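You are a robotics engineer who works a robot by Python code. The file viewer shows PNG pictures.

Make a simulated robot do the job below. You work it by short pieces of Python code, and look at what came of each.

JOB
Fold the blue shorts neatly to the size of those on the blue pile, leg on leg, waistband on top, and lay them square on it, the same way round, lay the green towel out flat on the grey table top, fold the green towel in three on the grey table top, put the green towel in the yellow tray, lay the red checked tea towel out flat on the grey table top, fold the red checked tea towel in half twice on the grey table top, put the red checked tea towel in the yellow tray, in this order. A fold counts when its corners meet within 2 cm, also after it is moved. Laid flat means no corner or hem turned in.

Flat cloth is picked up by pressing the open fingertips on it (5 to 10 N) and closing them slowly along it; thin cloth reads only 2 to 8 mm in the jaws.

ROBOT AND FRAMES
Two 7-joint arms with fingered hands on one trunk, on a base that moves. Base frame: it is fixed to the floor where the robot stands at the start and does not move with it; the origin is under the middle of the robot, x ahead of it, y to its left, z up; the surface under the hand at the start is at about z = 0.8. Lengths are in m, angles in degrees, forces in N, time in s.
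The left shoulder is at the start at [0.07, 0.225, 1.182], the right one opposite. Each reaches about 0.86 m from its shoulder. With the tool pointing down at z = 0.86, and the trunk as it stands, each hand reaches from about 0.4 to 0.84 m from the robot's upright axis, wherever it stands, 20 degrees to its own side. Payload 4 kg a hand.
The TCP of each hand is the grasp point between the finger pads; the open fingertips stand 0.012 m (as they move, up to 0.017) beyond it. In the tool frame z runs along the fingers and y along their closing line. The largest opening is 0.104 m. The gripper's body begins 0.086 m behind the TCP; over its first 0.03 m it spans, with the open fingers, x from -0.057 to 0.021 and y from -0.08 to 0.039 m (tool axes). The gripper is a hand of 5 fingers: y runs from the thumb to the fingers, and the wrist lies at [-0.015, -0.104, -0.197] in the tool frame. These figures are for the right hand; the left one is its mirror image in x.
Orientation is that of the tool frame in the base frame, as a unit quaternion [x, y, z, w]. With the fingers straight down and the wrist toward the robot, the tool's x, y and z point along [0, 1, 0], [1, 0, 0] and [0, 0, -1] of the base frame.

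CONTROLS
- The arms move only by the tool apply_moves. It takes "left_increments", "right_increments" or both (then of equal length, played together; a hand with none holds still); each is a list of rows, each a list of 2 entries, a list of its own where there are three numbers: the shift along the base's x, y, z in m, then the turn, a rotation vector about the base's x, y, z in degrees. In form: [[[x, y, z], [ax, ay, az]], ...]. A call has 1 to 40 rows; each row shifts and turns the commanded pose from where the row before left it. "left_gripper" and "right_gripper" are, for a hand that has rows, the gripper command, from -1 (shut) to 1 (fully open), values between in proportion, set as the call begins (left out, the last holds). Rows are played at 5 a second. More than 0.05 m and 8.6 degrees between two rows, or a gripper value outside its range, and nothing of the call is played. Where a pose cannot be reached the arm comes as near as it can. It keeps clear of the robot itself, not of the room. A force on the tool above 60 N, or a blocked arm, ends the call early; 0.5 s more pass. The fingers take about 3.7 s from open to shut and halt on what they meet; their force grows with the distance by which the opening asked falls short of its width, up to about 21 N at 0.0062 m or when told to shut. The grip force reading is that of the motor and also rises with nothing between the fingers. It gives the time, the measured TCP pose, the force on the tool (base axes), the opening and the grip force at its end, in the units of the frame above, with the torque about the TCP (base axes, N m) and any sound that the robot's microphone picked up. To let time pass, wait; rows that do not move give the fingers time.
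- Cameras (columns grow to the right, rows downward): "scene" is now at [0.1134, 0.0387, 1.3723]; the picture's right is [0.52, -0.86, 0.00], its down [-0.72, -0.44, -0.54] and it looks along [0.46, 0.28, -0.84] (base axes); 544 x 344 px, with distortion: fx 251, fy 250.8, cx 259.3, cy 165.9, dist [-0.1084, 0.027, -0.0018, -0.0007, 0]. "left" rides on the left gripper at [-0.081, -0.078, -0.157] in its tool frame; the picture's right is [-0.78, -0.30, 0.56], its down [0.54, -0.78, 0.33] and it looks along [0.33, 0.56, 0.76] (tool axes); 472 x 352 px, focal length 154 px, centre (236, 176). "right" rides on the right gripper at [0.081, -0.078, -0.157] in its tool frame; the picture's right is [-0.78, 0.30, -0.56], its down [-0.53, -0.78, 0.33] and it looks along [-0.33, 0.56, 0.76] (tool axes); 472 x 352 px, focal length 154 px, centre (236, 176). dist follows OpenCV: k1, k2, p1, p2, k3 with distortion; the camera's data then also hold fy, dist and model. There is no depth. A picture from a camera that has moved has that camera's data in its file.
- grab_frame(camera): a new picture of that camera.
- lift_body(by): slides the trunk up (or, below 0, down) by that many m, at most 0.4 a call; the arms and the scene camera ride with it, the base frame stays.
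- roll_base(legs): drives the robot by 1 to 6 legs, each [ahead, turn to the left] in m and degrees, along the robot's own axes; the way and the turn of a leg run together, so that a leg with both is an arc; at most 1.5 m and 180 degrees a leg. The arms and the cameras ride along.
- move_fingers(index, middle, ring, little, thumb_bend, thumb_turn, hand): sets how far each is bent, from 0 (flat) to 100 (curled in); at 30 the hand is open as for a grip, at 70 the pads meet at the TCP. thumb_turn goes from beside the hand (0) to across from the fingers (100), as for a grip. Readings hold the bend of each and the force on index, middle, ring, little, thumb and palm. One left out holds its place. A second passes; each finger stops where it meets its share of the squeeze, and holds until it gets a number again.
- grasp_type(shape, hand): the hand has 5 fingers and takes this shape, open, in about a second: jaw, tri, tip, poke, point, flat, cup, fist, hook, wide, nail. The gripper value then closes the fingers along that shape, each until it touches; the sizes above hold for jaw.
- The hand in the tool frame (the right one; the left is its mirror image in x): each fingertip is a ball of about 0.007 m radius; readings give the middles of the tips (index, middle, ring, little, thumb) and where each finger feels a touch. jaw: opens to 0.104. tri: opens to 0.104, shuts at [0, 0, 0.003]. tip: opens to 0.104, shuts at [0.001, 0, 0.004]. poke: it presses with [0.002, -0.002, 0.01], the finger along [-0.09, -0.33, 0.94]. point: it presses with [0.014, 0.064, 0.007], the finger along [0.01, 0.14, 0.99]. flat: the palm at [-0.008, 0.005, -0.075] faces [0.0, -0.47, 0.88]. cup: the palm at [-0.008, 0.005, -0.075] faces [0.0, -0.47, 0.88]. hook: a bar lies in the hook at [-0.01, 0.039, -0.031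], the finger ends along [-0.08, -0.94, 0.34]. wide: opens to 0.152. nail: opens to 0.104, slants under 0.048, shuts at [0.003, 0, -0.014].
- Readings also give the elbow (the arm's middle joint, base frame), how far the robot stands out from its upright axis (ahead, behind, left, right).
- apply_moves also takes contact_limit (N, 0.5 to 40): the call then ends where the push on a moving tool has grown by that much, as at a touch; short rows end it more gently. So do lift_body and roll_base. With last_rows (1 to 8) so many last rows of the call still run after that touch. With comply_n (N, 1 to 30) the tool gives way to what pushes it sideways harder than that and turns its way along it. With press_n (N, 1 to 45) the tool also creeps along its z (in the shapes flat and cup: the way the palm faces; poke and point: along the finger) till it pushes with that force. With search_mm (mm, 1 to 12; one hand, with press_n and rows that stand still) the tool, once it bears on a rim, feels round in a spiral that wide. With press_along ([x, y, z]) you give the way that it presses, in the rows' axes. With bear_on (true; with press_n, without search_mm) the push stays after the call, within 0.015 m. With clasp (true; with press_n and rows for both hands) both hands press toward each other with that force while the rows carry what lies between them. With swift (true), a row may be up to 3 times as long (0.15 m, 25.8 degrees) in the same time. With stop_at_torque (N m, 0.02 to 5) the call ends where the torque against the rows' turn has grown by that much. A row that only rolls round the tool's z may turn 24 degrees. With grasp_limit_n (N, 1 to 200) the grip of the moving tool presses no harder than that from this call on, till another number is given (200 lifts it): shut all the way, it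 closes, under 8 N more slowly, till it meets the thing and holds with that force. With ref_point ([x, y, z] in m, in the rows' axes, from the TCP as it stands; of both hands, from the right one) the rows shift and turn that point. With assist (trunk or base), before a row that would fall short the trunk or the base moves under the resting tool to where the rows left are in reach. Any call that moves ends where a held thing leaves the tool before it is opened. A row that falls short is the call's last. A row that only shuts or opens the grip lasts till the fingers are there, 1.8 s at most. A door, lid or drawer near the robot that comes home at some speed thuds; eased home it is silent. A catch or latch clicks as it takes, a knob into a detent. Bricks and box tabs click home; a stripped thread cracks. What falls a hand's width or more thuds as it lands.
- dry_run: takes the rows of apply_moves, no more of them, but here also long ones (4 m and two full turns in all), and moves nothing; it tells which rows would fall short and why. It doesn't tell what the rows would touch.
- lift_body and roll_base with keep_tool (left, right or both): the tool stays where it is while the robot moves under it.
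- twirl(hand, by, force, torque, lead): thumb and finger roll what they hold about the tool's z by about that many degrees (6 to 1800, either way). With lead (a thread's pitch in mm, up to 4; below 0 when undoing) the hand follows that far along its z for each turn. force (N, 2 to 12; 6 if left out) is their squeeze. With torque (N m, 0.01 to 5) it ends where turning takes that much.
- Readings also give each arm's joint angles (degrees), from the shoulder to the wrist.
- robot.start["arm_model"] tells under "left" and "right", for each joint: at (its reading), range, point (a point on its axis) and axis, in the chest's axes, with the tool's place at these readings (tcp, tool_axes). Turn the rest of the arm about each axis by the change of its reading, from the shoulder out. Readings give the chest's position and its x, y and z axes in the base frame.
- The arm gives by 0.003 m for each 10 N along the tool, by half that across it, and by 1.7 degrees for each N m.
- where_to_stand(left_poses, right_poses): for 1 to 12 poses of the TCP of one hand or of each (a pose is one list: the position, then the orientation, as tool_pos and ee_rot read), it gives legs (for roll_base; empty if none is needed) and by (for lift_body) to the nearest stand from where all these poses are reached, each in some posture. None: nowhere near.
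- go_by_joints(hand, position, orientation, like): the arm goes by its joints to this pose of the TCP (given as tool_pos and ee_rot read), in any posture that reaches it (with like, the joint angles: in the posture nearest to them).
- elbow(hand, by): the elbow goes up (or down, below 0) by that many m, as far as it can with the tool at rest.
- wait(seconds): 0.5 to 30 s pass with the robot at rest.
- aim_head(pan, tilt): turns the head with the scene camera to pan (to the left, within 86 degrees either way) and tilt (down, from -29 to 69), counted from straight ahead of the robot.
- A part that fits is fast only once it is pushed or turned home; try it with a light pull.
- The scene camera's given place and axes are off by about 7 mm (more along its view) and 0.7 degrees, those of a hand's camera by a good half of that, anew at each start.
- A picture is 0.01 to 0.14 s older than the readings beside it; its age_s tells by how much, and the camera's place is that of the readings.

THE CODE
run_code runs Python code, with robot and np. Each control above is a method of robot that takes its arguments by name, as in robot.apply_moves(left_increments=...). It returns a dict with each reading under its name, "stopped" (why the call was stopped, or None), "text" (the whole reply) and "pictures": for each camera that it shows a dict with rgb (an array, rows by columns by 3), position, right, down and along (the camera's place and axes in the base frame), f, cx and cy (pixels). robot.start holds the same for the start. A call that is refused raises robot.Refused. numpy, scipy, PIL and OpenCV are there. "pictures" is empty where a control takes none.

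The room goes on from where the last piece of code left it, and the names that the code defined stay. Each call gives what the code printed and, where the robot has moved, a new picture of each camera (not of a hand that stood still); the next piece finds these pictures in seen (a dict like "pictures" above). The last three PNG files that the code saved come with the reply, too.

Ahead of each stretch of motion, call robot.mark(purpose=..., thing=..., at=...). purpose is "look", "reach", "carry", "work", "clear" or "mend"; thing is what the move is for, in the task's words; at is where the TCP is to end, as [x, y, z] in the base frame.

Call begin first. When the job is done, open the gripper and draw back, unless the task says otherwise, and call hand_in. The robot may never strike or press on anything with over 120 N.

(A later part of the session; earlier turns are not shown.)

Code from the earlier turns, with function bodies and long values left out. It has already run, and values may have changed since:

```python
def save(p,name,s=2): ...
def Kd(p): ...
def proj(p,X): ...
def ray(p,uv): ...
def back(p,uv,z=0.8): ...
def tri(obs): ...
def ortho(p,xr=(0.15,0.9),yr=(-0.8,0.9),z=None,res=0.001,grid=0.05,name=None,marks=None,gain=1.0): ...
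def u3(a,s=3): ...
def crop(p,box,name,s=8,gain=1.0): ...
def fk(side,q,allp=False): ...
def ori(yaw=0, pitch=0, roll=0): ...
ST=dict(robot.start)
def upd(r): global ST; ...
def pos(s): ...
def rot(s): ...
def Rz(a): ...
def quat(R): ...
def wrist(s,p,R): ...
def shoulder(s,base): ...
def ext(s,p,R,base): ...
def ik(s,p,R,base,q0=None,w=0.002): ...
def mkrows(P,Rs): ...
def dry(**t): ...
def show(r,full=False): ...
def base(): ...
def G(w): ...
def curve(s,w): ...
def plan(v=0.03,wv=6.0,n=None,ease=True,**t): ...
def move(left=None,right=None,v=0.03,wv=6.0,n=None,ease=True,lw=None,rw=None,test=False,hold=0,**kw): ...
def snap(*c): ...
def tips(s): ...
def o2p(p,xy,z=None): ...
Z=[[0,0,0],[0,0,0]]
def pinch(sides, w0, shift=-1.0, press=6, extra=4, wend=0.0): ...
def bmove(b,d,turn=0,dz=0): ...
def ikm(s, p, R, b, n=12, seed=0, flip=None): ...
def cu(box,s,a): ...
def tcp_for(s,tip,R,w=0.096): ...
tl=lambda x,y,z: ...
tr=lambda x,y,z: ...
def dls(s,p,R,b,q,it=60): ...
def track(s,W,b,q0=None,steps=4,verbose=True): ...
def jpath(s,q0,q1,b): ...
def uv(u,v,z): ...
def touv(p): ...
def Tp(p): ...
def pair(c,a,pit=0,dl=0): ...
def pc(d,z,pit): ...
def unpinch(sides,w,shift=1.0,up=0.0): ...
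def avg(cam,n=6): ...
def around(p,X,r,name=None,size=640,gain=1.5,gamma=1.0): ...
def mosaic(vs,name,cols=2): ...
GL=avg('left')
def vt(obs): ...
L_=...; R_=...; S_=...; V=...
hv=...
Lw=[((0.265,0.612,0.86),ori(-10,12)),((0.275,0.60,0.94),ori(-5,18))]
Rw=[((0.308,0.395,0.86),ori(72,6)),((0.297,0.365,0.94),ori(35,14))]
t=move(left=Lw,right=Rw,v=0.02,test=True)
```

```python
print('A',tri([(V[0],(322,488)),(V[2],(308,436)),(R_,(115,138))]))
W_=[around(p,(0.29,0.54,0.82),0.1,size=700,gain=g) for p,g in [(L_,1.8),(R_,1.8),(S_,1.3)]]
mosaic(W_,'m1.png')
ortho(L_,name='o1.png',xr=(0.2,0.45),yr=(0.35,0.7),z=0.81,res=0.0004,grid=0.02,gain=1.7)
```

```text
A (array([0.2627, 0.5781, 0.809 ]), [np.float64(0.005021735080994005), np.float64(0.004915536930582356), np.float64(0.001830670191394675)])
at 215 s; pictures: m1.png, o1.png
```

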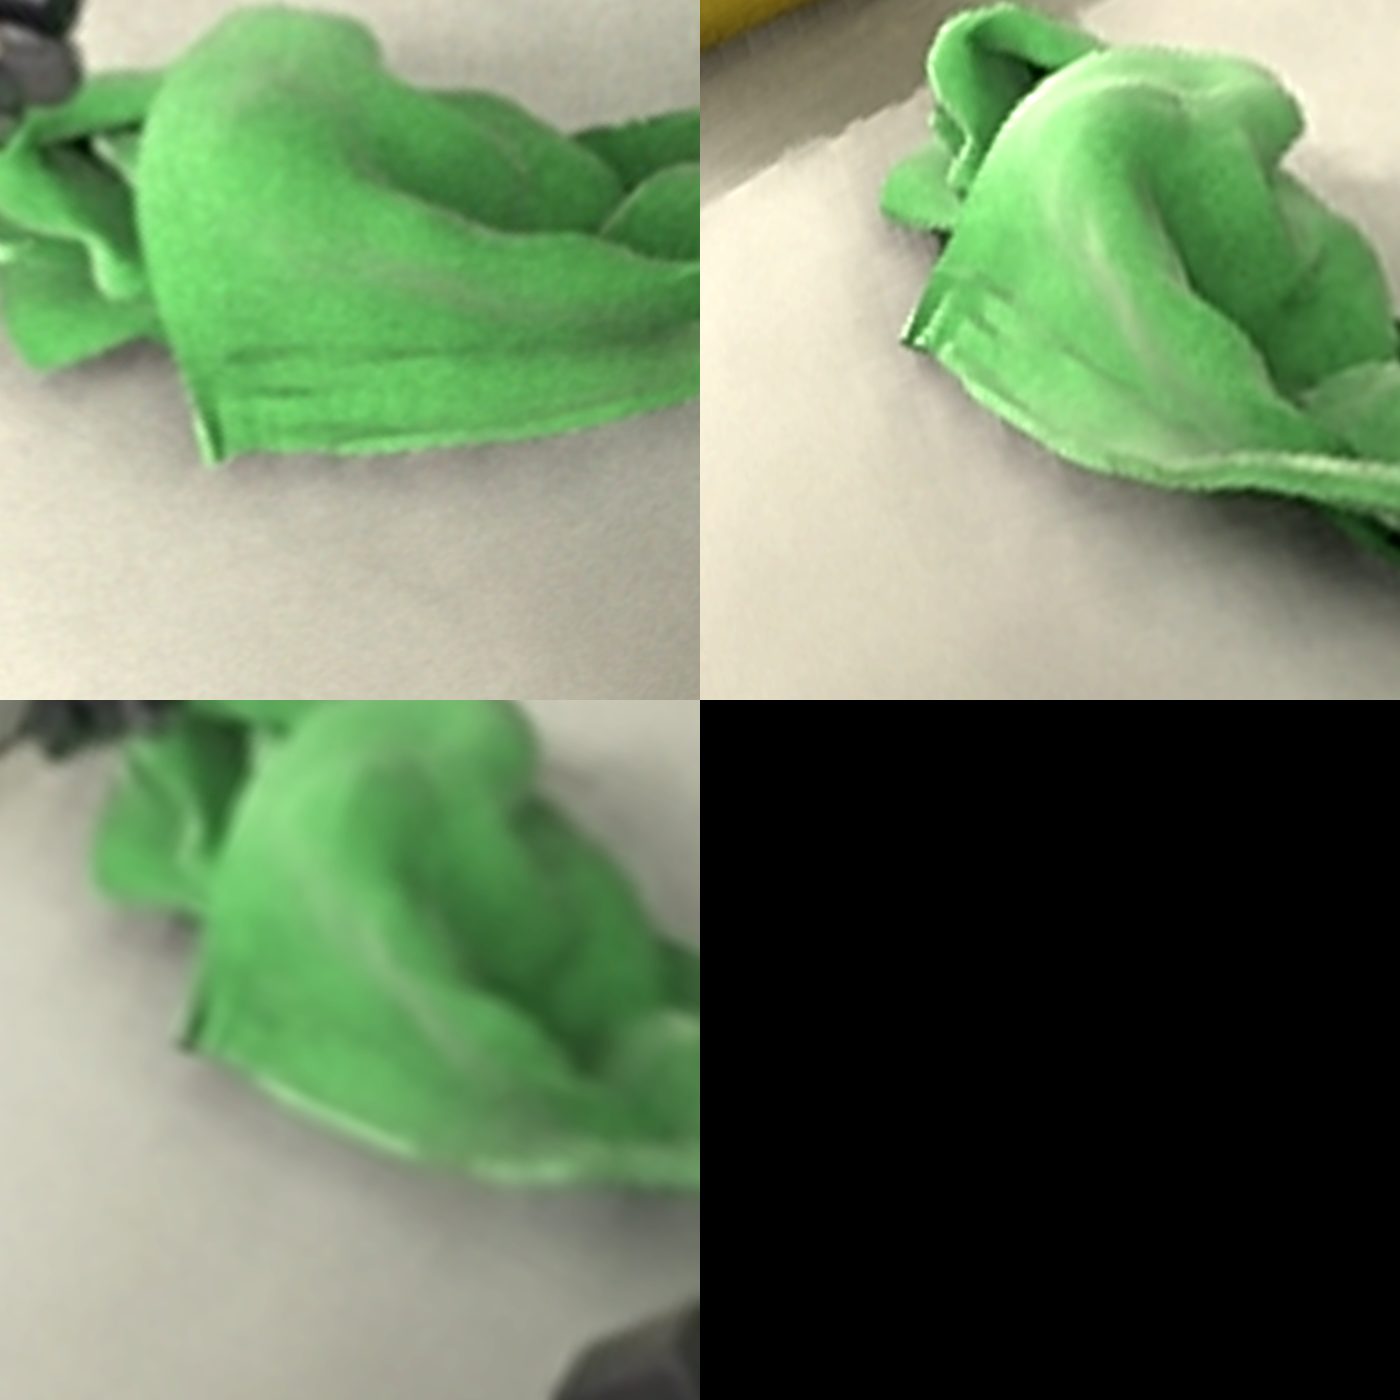

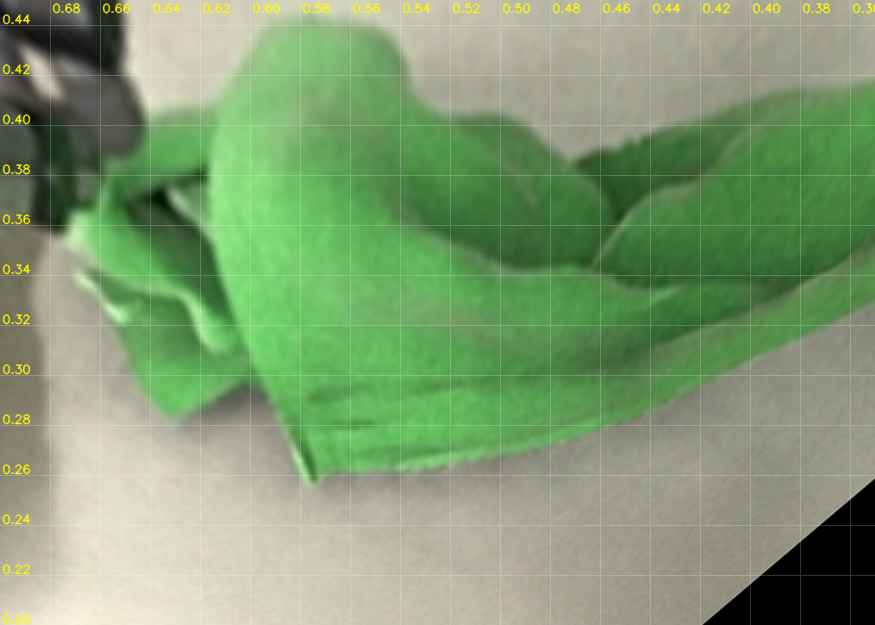

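```python
robot.mark(purpose='mend',thing='green towel',at=[0.276,0.559,0.815])
Lw=[((0.265,0.565,0.88),ori(-5,14)),((0.274,0.559,0.845),ori(-3,8)),((0.275,0.559,0.818),ori(-3,5))]
t=move(left=Lw,v=0.015,test=True)
if 'every row' in t:
    r=move(left=Lw,v=0.015,lw=0.036)
    r=show(robot.apply_moves(left_increments=[[[0,0,-0.003],[0,0,0]]]*2+[Z]*3,press_n=6))
    print(tips('left'))
    L1=avg('left',3); v1=around(L1,pos('left'),0.07,size=600,gain=1.8)
    r=pinch(['left'],0.036,shift=1,press=6)
    L2=avg('left',3); v2=around(L2,pos('left'),0.07,size=600,gain=1.8)
    r=move(left=[(pos('left')+[-0.003,0,0.03],None),((0.28,0.575,0.90),ori(-5,12))],v=0.015)
    hv(0.12); mosaic([v1,v2]+V[:2],'m1.png')
```

```text
11 rows: every row is in reach
t=217.2 stop=None base=[-0.1332, 0.2859, 4.9] chest z=1.290
 left p=[0.2749 0.5582 0.8186] F=[-0.5, 1.1, 3.3] w=0.0359 g=0.0 ff=[0.0, 0.1, 0.0, 0.0, 0.0, 0.1] q=[  55   60 -108  115   -4  -49   96] el=[0.035, 0.805, 1.183]
 right p=[0.2964 0.3641 0.937 ] F=[0.0, 0.1, -1.4] w=0.0000 g=21.1 ff=[0.0, 0.0, 0.0, 0.0, 0.0, 0.0] q=[ 13  13 -49 120  -1 -71  25] el=[0.047, 0.018, 0.977]
 left joints allow a turn about the tool's z of: [320.0, -120.0]
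t=218.9 stop=None base=[-0.1332, 0.2859, 4.9] chest z=1.290
 left p=[0.2753 0.5581 0.8153] F=[-1.0, 2.1, 4.9] w=0.0361 g=0.1 ff=[0.0, 0.0, 0.0, 0.1, 0.0, 0.0] q=[  55   60 -108  115   -5  -49   96] el=[0.035, 0.804, 1.181]
 right p=[0.2964 0.364  0.937 ] F=[0.2, 0.1, -1.5] w=0.0000 g=21.5 ff=[0.1, 0.0, 0.1, 0.1, 0.0, 0.0] q=[ 13  13 -49 120  -1 -71  25] el=[0.047, 0.018, 0.977]
 left joints allow a turn about the tool's z of: [320.0, -120.0]
[[0.299  0.5504 0.8139]
 [0.301  0.5681 0.8143]
 [0.3017 0.5837 0.8177]
 [0.3027 0.5993 0.8297]
 [0.2495 0.5594 0.809 ]]
t=221.1 stop=None base=[-0.1332, 0.2859, 4.9] chest z=1.290
 left p=[0.2895 0.5573 0.8144] F=[0.8, -0.4, 4.5] w=0.0000 g=21.4 ff=[0.0, 0.0, 0.1, 0.1, 0.0, 0.0] q=[  56   59 -107  112   -3  -47   95] el=[0.043, 0.8, 1.18]
 right p=[0.2962 0.3642 0.937 ] F=[0.1, 0.7, -1.9] w=0.0000 g=20.9 ff=[0.0, 0.0, 0.0, 0.0, 0.0, 0.1] q=[ 13  13 -49 120  -1 -71  25] el=[0.047, 0.018, 0.977]
 left joints allow a turn about the tool's z of: [320.0, -120.0]
t=223.2 stop=None base=[-0.1332, 0.2859, 4.9] chest z=1.290
 left p=[0.2802 0.5751 0.8979] F=[2.7, -0.1, 0.4] w=0.0000 g=21.3 ff=[0.0, 0.1, 0.0, 0.1, 0.1, 0.0] q=[  58   71 -104  126   -5  -48   91] el=[-0.007, 0.83, 1.221]
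 right p=[0.2967 0.3641 0.937 ] F=[0.0, -0.2, -1.2] w=0.0000 g=21.2 ff=[0.0, 0.0, 0.0, 0.1, 0.0, 0.1] q=[ 13  13 -49 120  -1 -71  25] el=[0.047, 0.018, 0.977]
 left joints allow a turn about the tool's z of: [50.0, -110.0]
at 223 s; pictures: scene, left, m1.png
```

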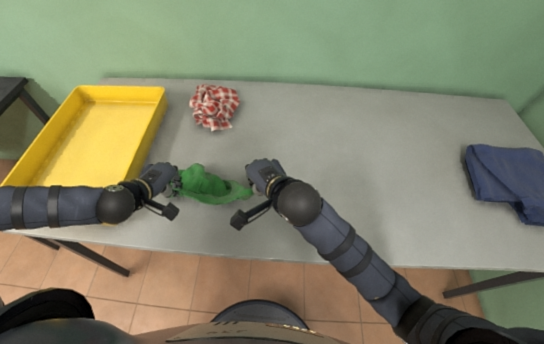

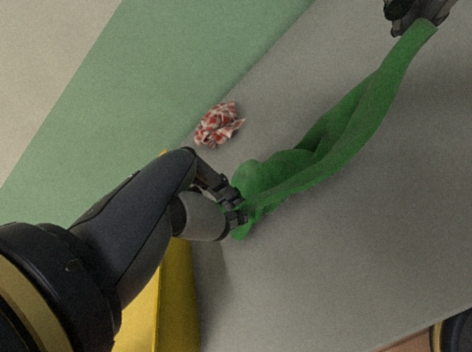

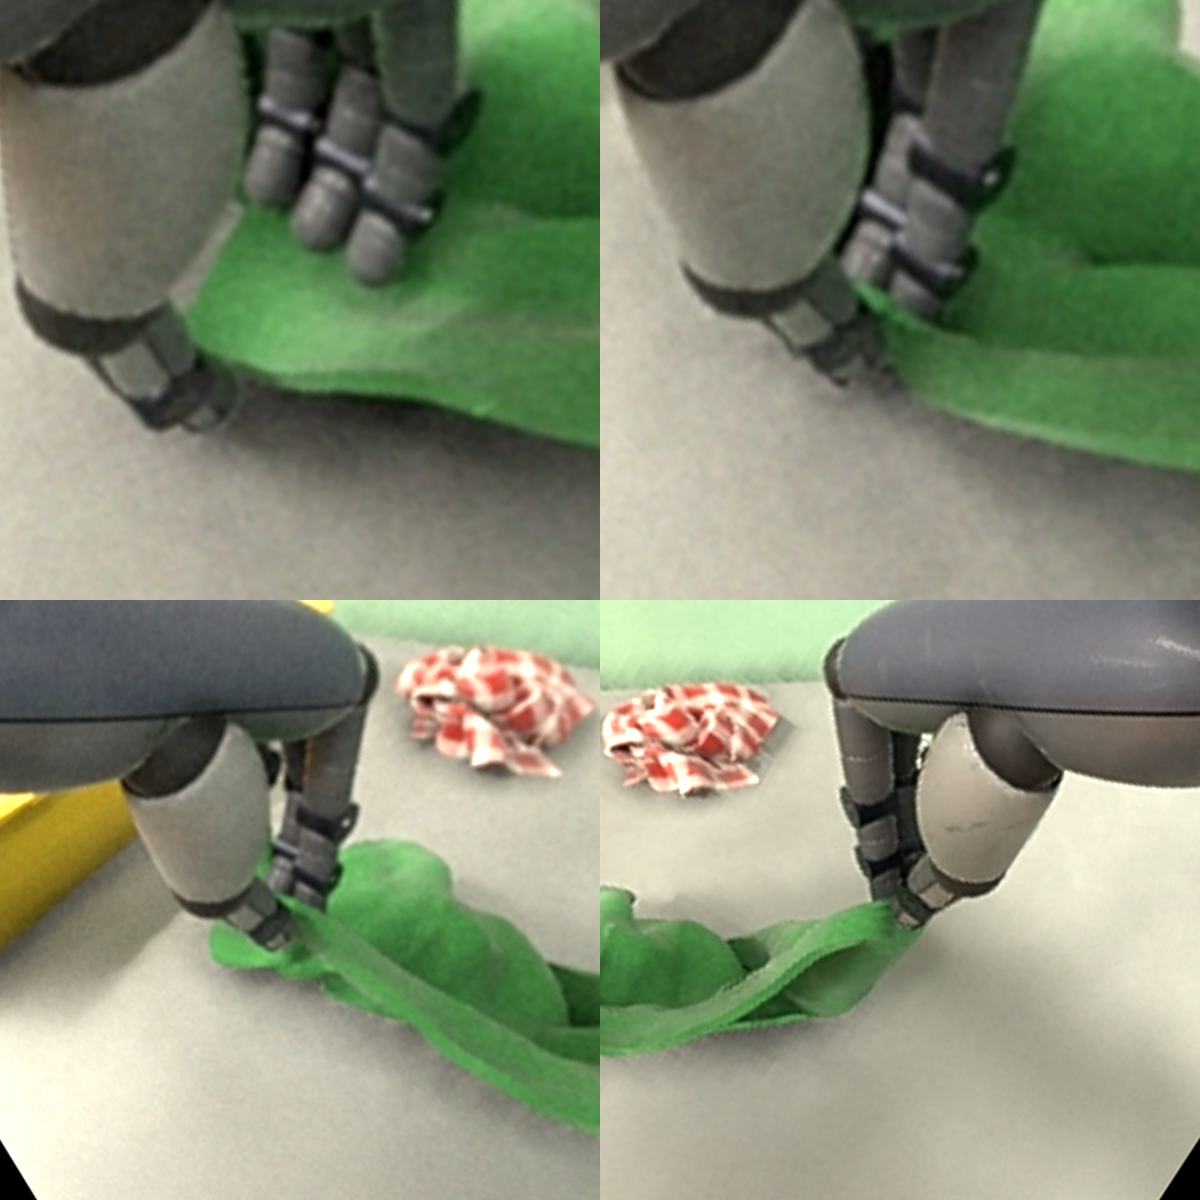

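```python
robot.mark(purpose='work',thing='green towel',at=[0.48,0.2,1.33])
Lw=[((0.32,0.565,1.02),ori(-3,18)),((0.39,0.535,1.18),ori(0,26)),((0.46,0.47,1.33),ori(2,34))]
Rw=[((0.34,0.325,1.03),ori(18,18)),((0.415,0.29,1.18),ori(11,26)),((0.485,0.222,1.33),ori(9,34))]
t=move(left=Lw,right=Rw,v=0.025,test=True)
if 'every row' in t:
    r=move(left=Lw,right=Rw,v=0.025)
    S=snap(); save(S['scene'],'s.png',2.5)
```

```text
22 rows: every row is in reach
t=228.1 stop=None base=[-0.1332, 0.2859, 4.9] chest z=1.290
 left p=[0.4595 0.4665 1.3306] F=[0.0, -4.3, 0.2] w=0.0000 g=20.6 ff=[0.0, 0.1, 0.0, 0.0, 0.0, 0.0] q=[106  44 -81 115  43 -77  71] el=[0.138, 0.75, 1.361]
 right p=[0.4838 0.2245 1.3303] F=[-1.6, 8.7, -2.0] w=0.0000 g=21.2 ff=[0.0, 0.1, 0.1, 0.1, 0.0, 0.0] q=[ 66  16 -29 114  15 -99  33] el=[0.26, 0.01, 1.177]
 left joints allow a turn about the tool's z of: [220.0, -110.0] | right joints allow a turn about the tool's z of: [30.0, -220.0]
at 230 s; pictures: scene, right, left, s.png
```

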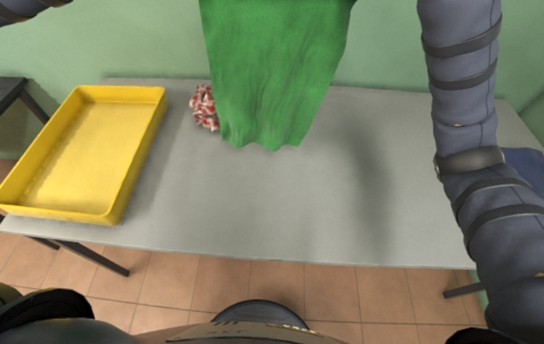

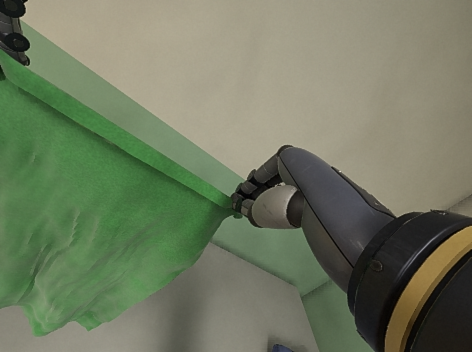

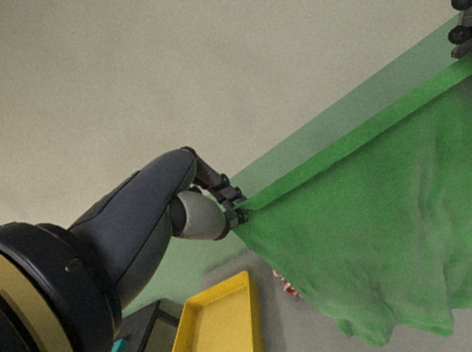

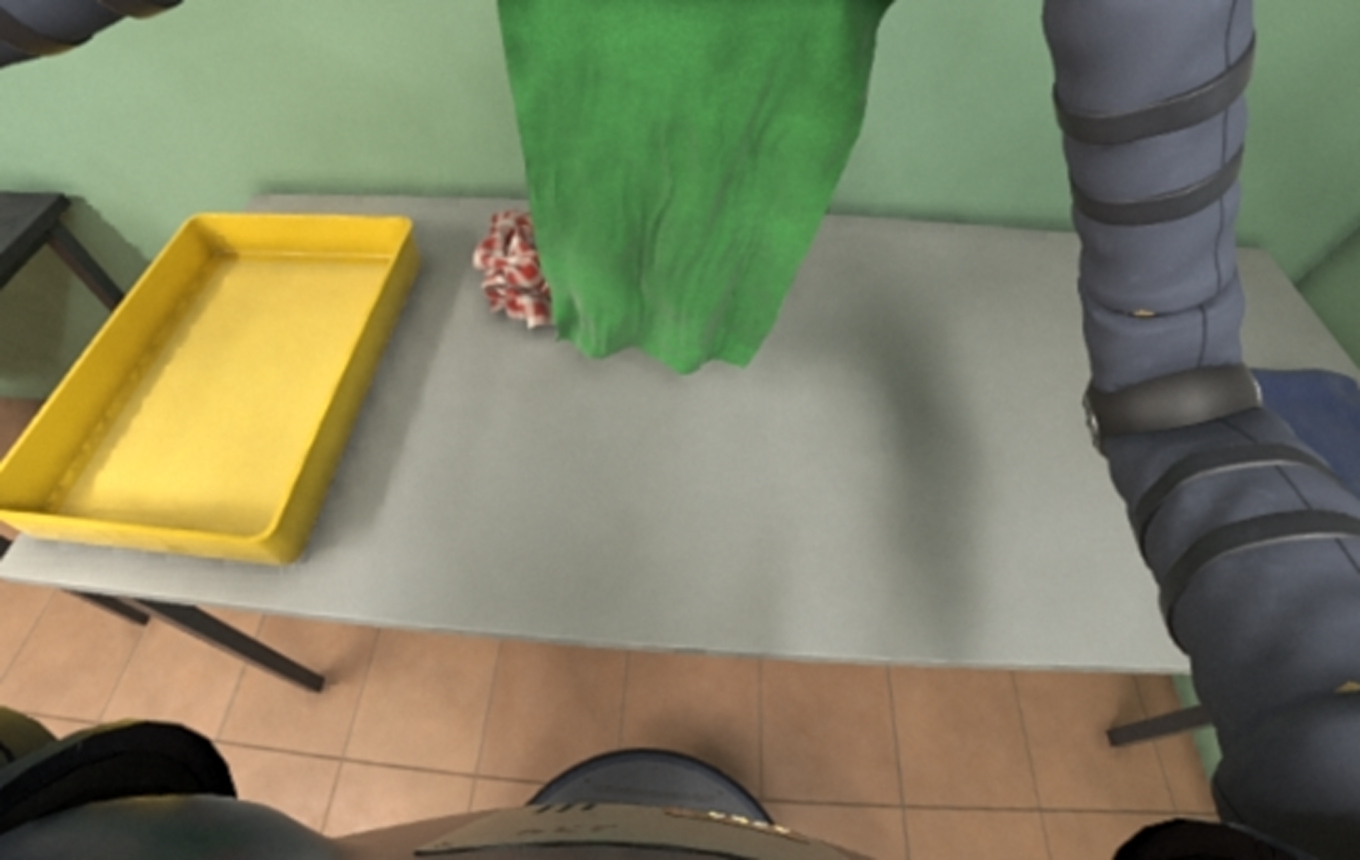

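```python
print('right low',tri([(S['scene'],u3((748,367),2.5)),(S['right'],(89,331)),(S['left'],(452,335))]))
print('left low',tri([(S['scene'],u3((556,338),2.5)),(S['left'],(318,313))]))
print('mid low',tri([(S['scene'],u3((686,374),2.5)),(S['right'],(40,336)),(S['left'],(380,346))]))
crop(S['left'],(220,180,472,352),'c1.png',5,1.8); crop(S['right'],(0,180,260,352),'c2.png',5,1.8)
```

```text
right low (array([0.4565, 0.2896, 0.9259]), [np.float64(0.020282328714047577), np.float64(0.02789271644907582), np.float64(0.04743411057376462)])
left low (array([0.5237, 0.5397, 0.864 ]), [np.float64(0.018104507880780583), np.float64(0.018104507880780465)])
mid low (array([0.43  , 0.3673, 0.9515]), [np.float64(0.031085457721191947), np.float64(0.042960307343280386), np.float64(0.0723463616586512)])
at 230 s; pictures: c1.png, c2.png
```

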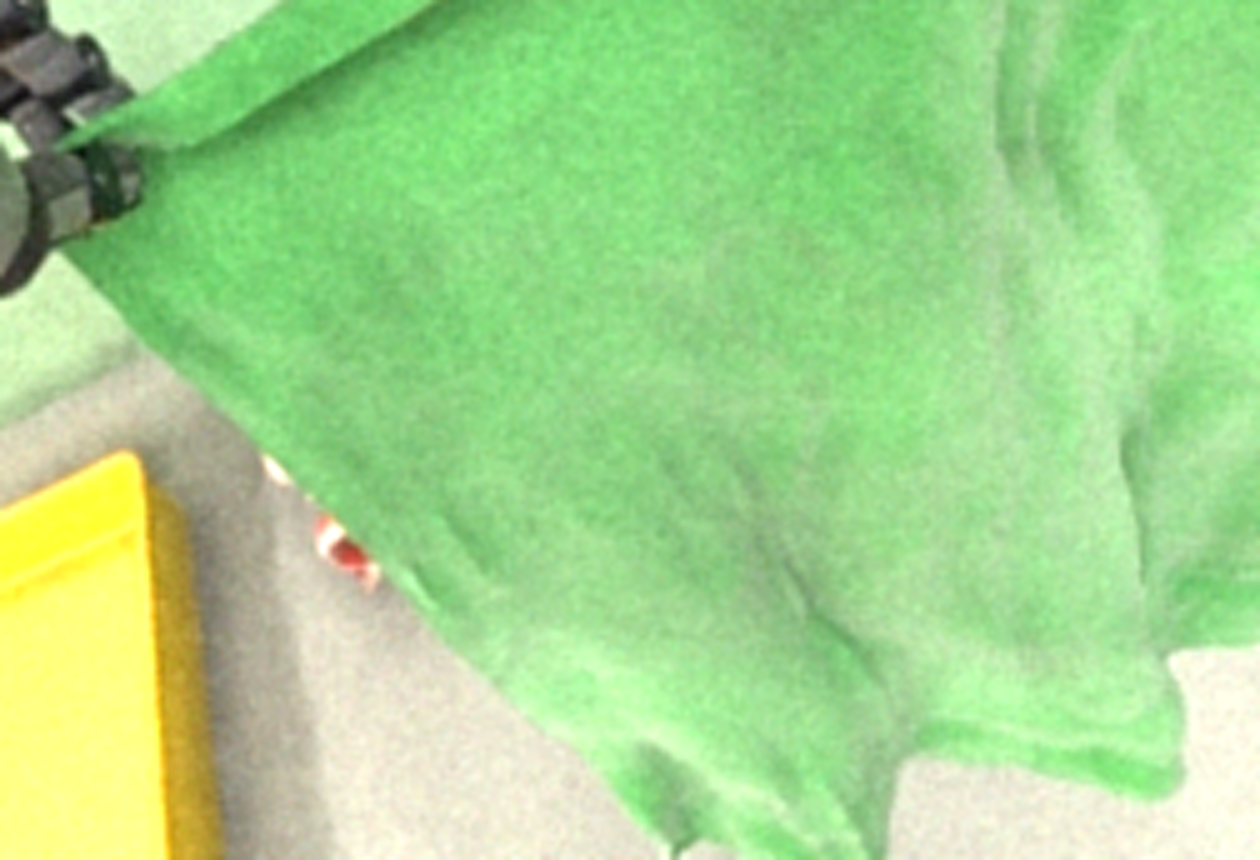

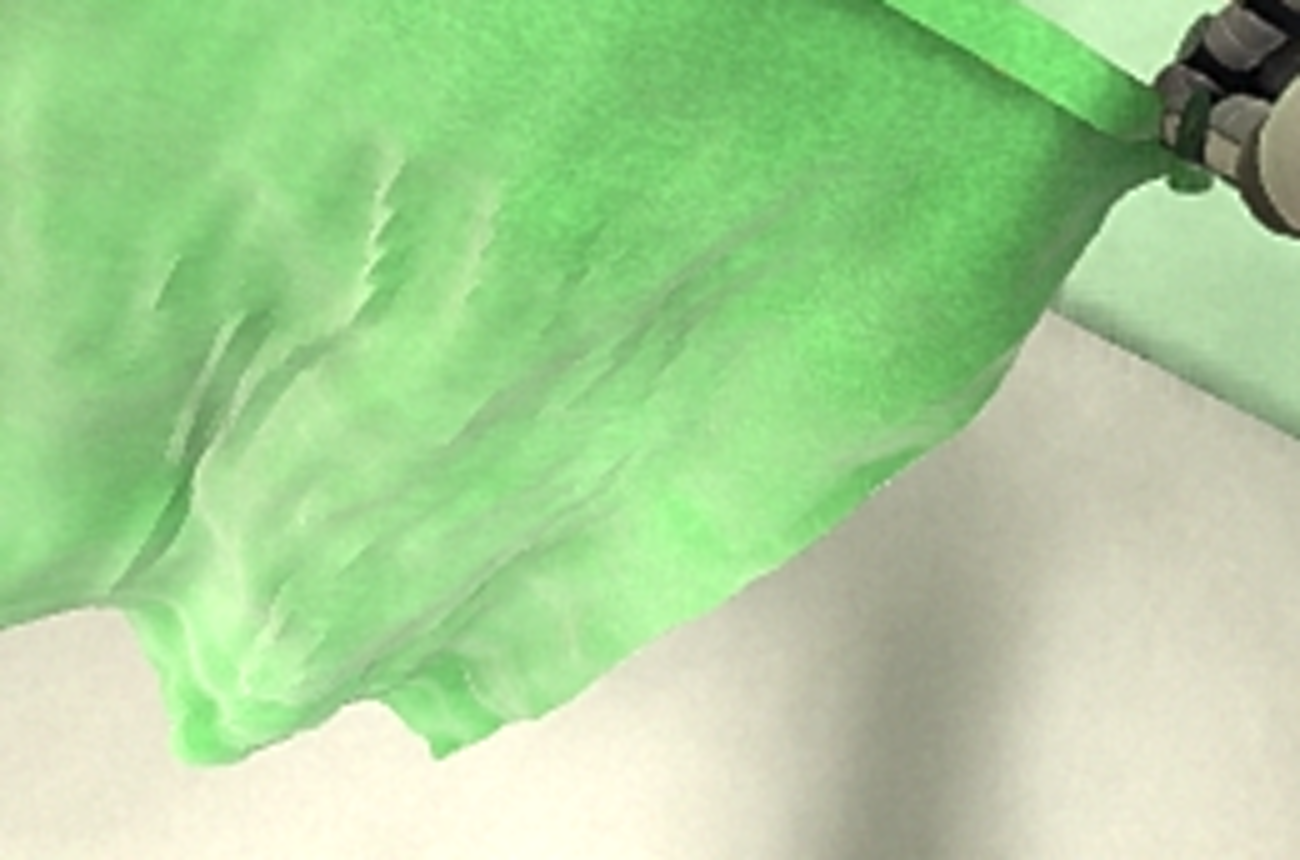

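```python
S_=avg('scene',4); save(S_,'s.png',2)
```

```text
at 232 s; pictures: s.png
```

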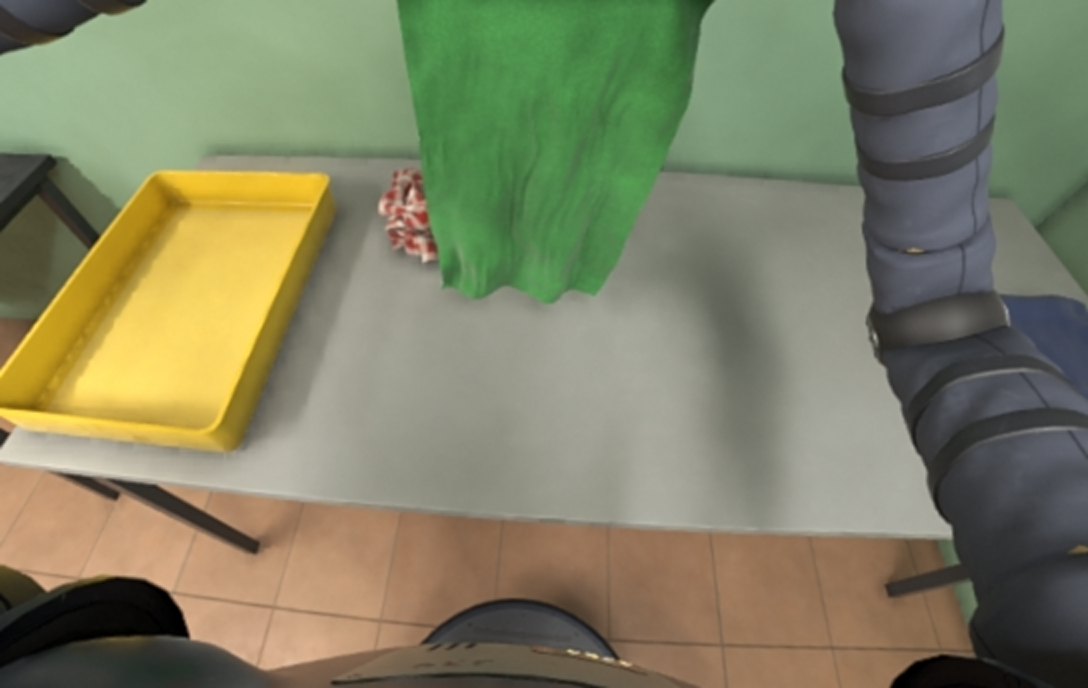

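```python
L_=avg('left',4);R_=avg('right',4)
save(L_,'l.png',2); save(R_,'r.png',2)
for s in ['left','right']: print(s,pos(s),ST[s+'_force'],ST[s+'_grip_force'])
print(base())
for px in [(442/2,288/2),(598/2,294/2),(550/2,303/2),(478/2,298/2)]:
    c,D=ray(S_,[px]); d=D[0]
    for x in (0.46,0.48,0.50):
        t=(x-c[0])/d[0]; print(px,(c+t*d).round(3))
```

```text
left [0.4595 0.4665 1.3306] [0.0, -4.3, 0.2] 20.6
right [0.4838 0.2245 1.3303] [-1.6, 8.7, -2.0] 21.2
(-0.1332, 0.2859, 4.9, 1.2905)
(221.0, 144.0) [0.46  0.505 0.892]
(221.0, 144.0) [0.48  0.513 0.866]
(221.0, 144.0) [0.5   0.522 0.841]
(299.0, 147.0) [0.46  0.269 0.926]
(299.0, 147.0) [0.48  0.268 0.903]
(299.0, 147.0) [0.5   0.266 0.879]
(275.0, 151.5) [0.46  0.337 0.891]
(275.0, 151.5) [0.48  0.338 0.865]
(275.0, 151.5) [0.5  0.34 0.84]
(239.0, 149.0) [0.46  0.449 0.879]
(239.0, 149.0) [0.48  0.455 0.853]
(239.0, 149.0) [0.5   0.461 0.827]
at 232 s; pictures: l.png, r.png
```

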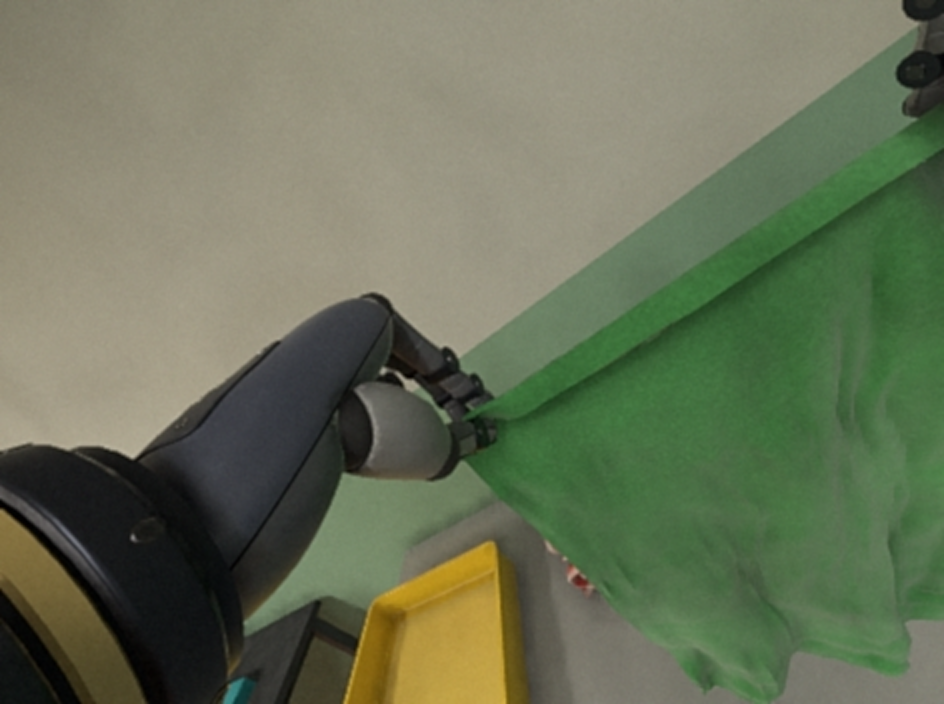

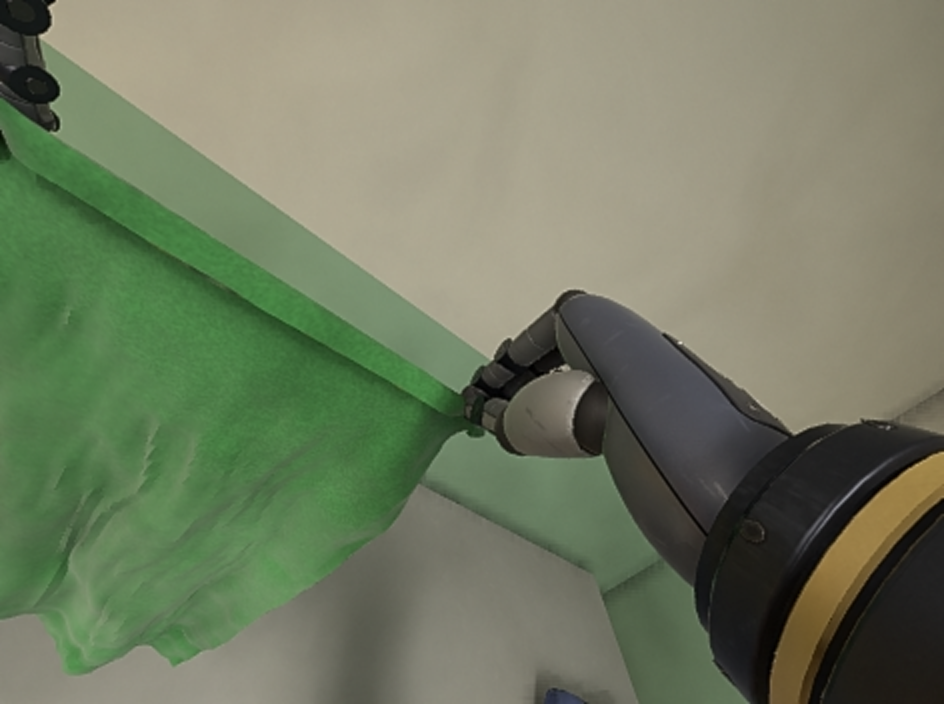

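```python
print(tri([(S_,(442/2,288/2)),(L_,(703/2,692/2))]))
print(tri([(S_,(598/2,294/2)),(R_,(172/2,664/2))]))
print(tri([(S_,(552/2,303/2)),(R_,(72/2,674/2)),(L_,(905/2,675/2))]))
V=[around(L_,pos('left')*0.7+pos('right')*0.3,0.12,size=700,gain=1.8),around(R_,pos('left')*0.3+pos('right')*0.7,0.12,size=700,gain=1.8)]
mosaic(V,'m1.png')
print(L_['position'],R_['position'],S_['position'])
print(touv(pos('left')),touv(pos('right')), touv(np.array(base()[:2])))
```

```text
(array([0.4426, 0.4962, 0.9136]), [np.float64(0.0009122135045014832), np.float64(0.0009122135045014164)])
(array([0.4732, 0.2684, 0.9107]), [np.float64(0.00017165120463424172), np.float64(0.00017165120463419895)])
(array([0.4428, 0.3334, 0.9123]), [np.float64(0.0007338488379582454), np.float64(0.0034651689222296596), np.float64(0.004067256308220047)])
[0.3093 0.3817 1.4178] [0.3206 0.2811 1.4174] [-0.009   0.3032  1.4843]
[0.5048 0.4173] [0.5043 0.174 ] [-0.1034  0.2981]
at 232 s; pictures: m1.png
```

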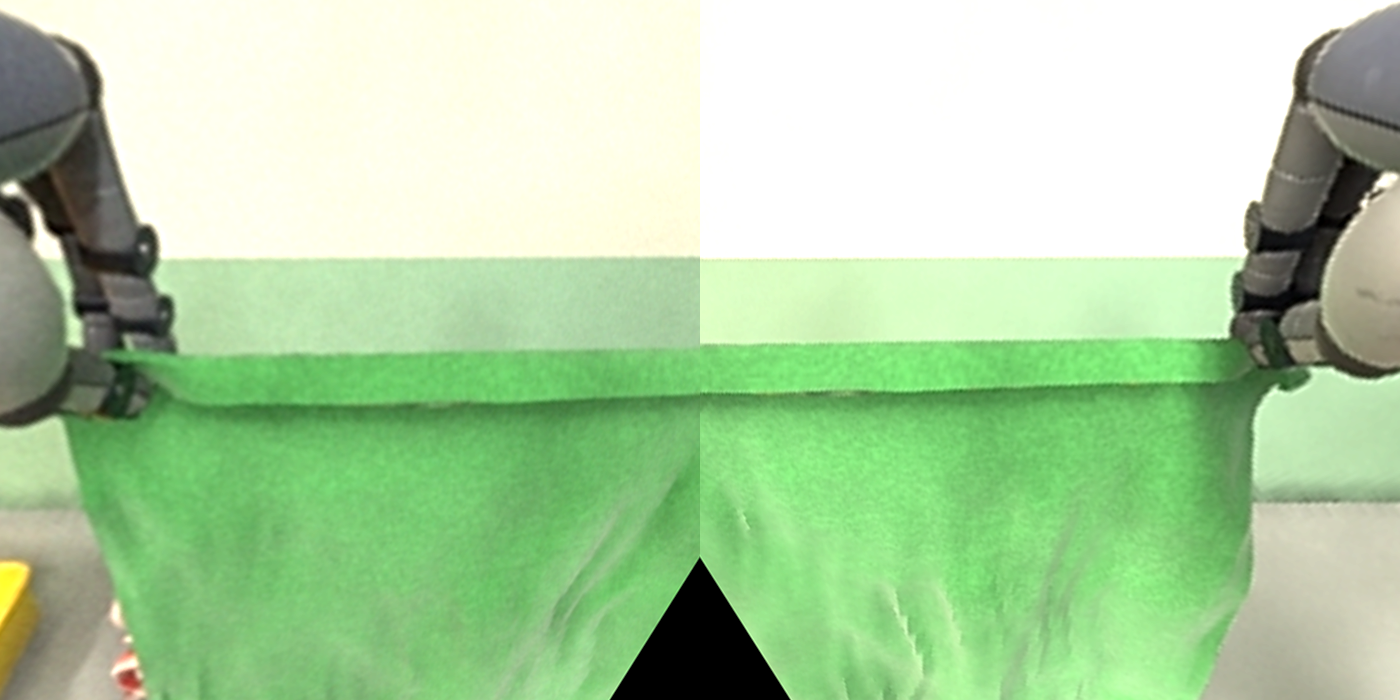

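```python
vc=0.24; hs=0.118
prof=[(0.66,1.32,42),(0.775,1.27,48),(0.76,1.215,48),(0.62,1.17,44),(0.46,1.05,38),(0.36,0.95,34),(0.315,0.885,34)]
WL=[(uv(u,vc+hs,z),ori(2,p)) for u,z,p in prof]
WR=[(uv(u,vc-hs,z),ori(9,p)) for u,z,p in prof]
move(left=WL,right=WR,v=0.035,test=True)
track('left',WL+[(uv(0.29,vc+hs,0.83),ori(2,34))],base()); track('right',WR+[(uv(0.29,vc-hs,0.83),ori(9,34))],base())
```

```text
29 rows: every row is in reach
   left [0.62 0.42 1.32] [ 99  25 -85  81  26 -58  71] err 0.000/0.000 ext 0.51 elbow [0.21 0.66 1.34]
   left [0.73 0.44 1.27] [ 91  10 -85  45  13 -34  74] err 0.000/0.000 ext 0.61 elbow [0.24 0.58 1.3 ]
   left [0.72 0.43 1.22] [ 85  13 -84  53   3 -37  81] err 0.000/0.000 ext 0.59 elbow [0.24 0.6  1.26]
   left [0.58 0.42 1.17] [ 79  29 -84  95   1 -63  84] err 0.000/0.000 ext 0.46 elbow [0.2  0.69 1.23]
   left [0.42 0.4  1.05] [ 63  36 -90 121 -12 -82  91] err 0.000/0.000 ext 0.35 elbow [0.15 0.71 1.16]
   left [0.32 0.39 0.95] [ 47  36 -97 124 -29 -89  95] err 0.000/0.000 ext 0.33 elbow [0.1  0.71 1.1 ]
   left [0.28 0.39 0.88] [ 35  34 -99 119 -41 -87  99] err 0.000/0.000 ext 0.36 elbow [0.06 0.7  1.06]
   left [0.25 0.39 0.83] [ 26  33 -98 110 -50 -84 103] err 0.000/0.000 ext 0.40 elbow [0.03 0.69 1.03]
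   right [0.64 0.19 1.32] [ 67  17 -28  85  14 -64  24] err 0.000/0.000 ext 0.50 elbow [0.26 0.   1.18]
   right [0.76 0.2  1.27] [ 73   9 -30  49   9 -32  23] err 0.000/0.000 ext 0.60 elbow [0.28 0.05 1.21]
   right [0.74 0.2  1.22] [ 64  11 -29  56   4 -31  27] err 0.000/0.000 ext 0.58 elbow [0.26 0.04 1.16]
   right [0.6  0.18 1.17] [ 43  21 -27  98   2 -53  32] err 0.000/0.000 ext 0.45 elbow [ 0.19 -0.02  1.07]
   right [0.45 0.17 1.05] [ 12  28 -25 125  -9 -57  39] err 0.000/0.000 ext 0.33 elbow [ 0.05 -0.07  1.01]
   right [0.35 0.16 0.95] [-13  29 -25 129 -26 -46  47] err 0.000/0.000 ext 0.31 elbow [-0.08 -0.09  1.  ]
   right [0.3  0.15 0.88] [-25  24 -22 123 -41 -32  56] err 0.000/0.000 ext 0.34 elbow [-0.15 -0.07  1.01]
   right [0.28 0.15 0.83] [-31  16 -17 115 -56 -20  65] err 0.000/0.000 ext 0.38 elbow [-0.19 -0.03  1.01]
at 232 s; pictures: scene
```

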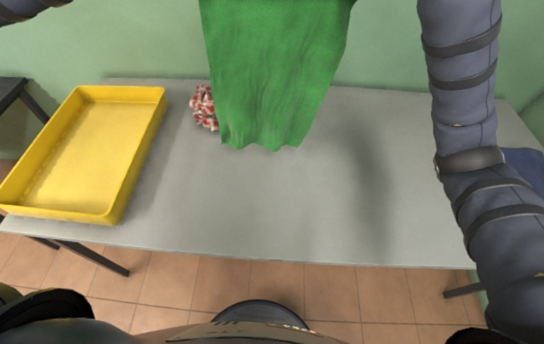

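```python
vc=0.225; hs=0.118
prof=[(0.64,1.325,42),(0.775,1.275,48),(0.765,1.215,48),(0.63,1.17,44),(0.47,1.05,38),(0.375,0.95,34),(0.335,0.885,34)]
WL=[(uv(u,vc+hs,z),ori(2,p)) for u,z,p in prof]
WR=[(uv(u,vc-hs,z),ori(9,p)) for u,z,p in prof]
robot.mark(purpose='work',thing='green towel',at=list(uv(0.335,vc,0.885)))
move(left=WL,right=WR,v=0.028,hold=2)
L_=avg('left',4);R_=avg('right',4);S_=avg('scene',4)
V=[around(L_,pos('left')*0.7+pos('right')*0.3,0.12,size=600,gain=1.5),around(R_,pos('left')*0.3+pos('right')*0.7,0.12,size=600,gain=1.5)]
mosaic(V,'m1.png'); save(S_,'s.png',2)
```

```text
t=239.2 stop=None base=[-0.1332, 0.2859, 4.9] chest z=1.290
 left p=[0.2997 0.3775 0.8854] F=[2.0, -4.0, -0.2] w=0.0000 g=20.9 ff=[0.1, 0.0, 0.0, 0.0, 0.0, 0.0] q=[  48   29 -111  115  -33  -92  108] el=[0.12, 0.679, 1.088]
 right p=[0.3244 0.1392 0.8856] F=[-0.4, 5.7, -1.9] w=0.0000 g=21.4 ff=[0.0, 0.0, 0.1, 0.1, 0.1, 0.0] q=[-23  21 -16 121 -32 -29  46] el=[-0.142, -0.052, 0.997]
 left joints allow a turn about the tool's z of: [110.0, -100.0] | right joints allow a turn about the tool's z of: [30.0, -110.0]
at 239 s; pictures: scene, right, left, m1.png, s.png
```

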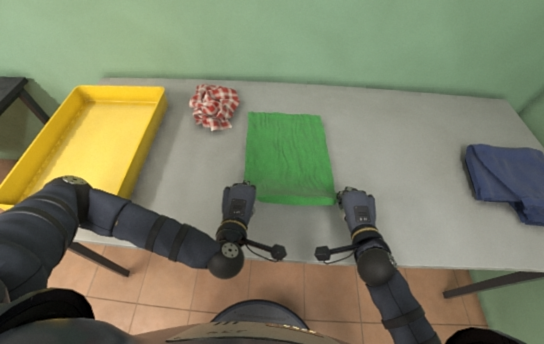

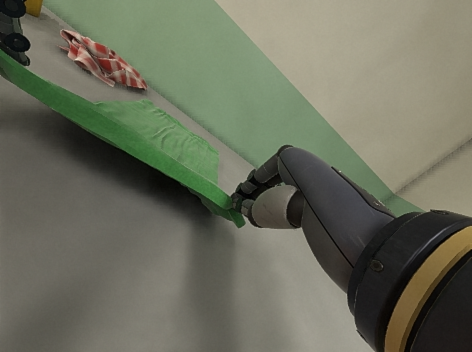

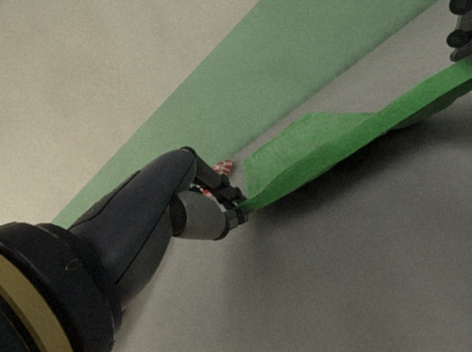

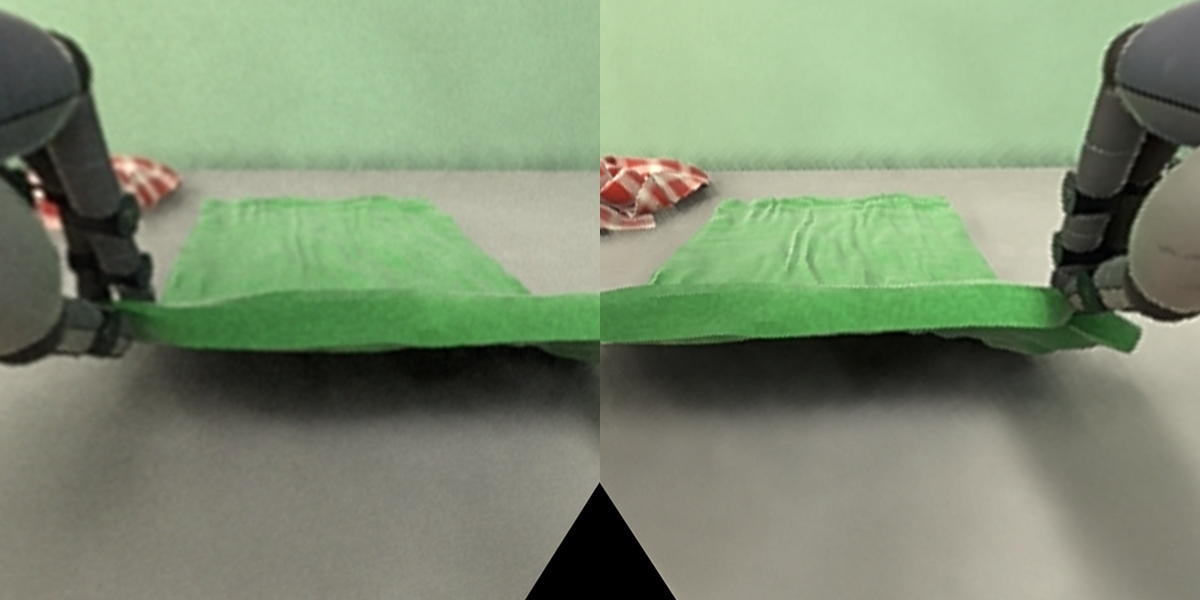

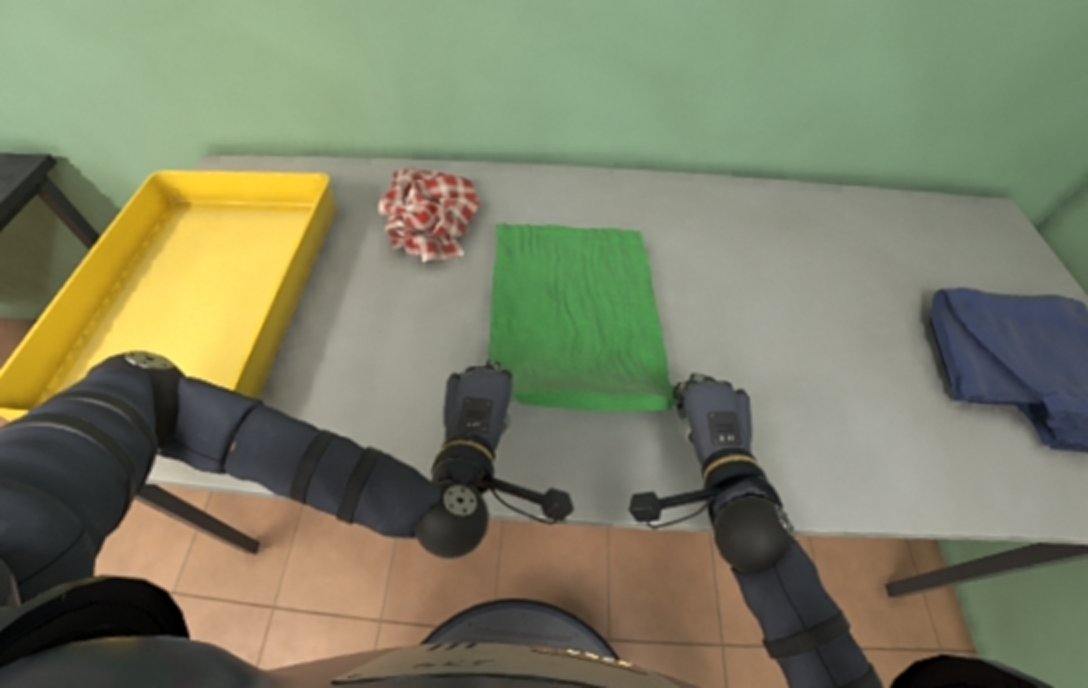

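```python
S_=avg('scene',8)
ortho(S_,name='o.png',xr=(0.2,0.8),yr=(0.05,0.5),res=0.0006,gain=1.3)
crop(S_,(225,100,350,215),'c.png',8,1.3)
V2=[around(L_,uv(0.73,0.23,0.8),0.17,size=700,gain=1.6),around(R_,uv(0.73,0.23,0.8),0.17,size=700,gain=1.6)]
mosaic(V2,'m2.png')
# band edges: intersect hand-camera ray with plane through scene camera & the edge line
def planehit(p,uv1,uv2,q,uvq):
    c,D=ray(p,[uv1,uv2]); n=np.cross(D[0],D[1]); c2,D2=ray(q,[uvq]); d=D2[0]
    return c2+d*(n@(c-c2))/(n@d)
print('lower',touv(planehit(S_,(550/2,407/2),(650/2,410/2),V[0],(400,346))),planehit(S_,(550/2,407/2),(650/2,410/2),V[0],(400,346)))
print('top',touv(planehit(S_,(550/2,392/2),(650/2,395/2),V[0],(400,290))),planehit(S_,(550/2,392/2),(650/2,395/2),V[0],(400,290)))
```

```text
lower [0.3326 0.2316] [0.3072 0.2642 0.8657]
top [0.3453 0.231 ] [0.3199 0.265  0.8852]
at 239 s; pictures: o.png, c.png, m2.png
```

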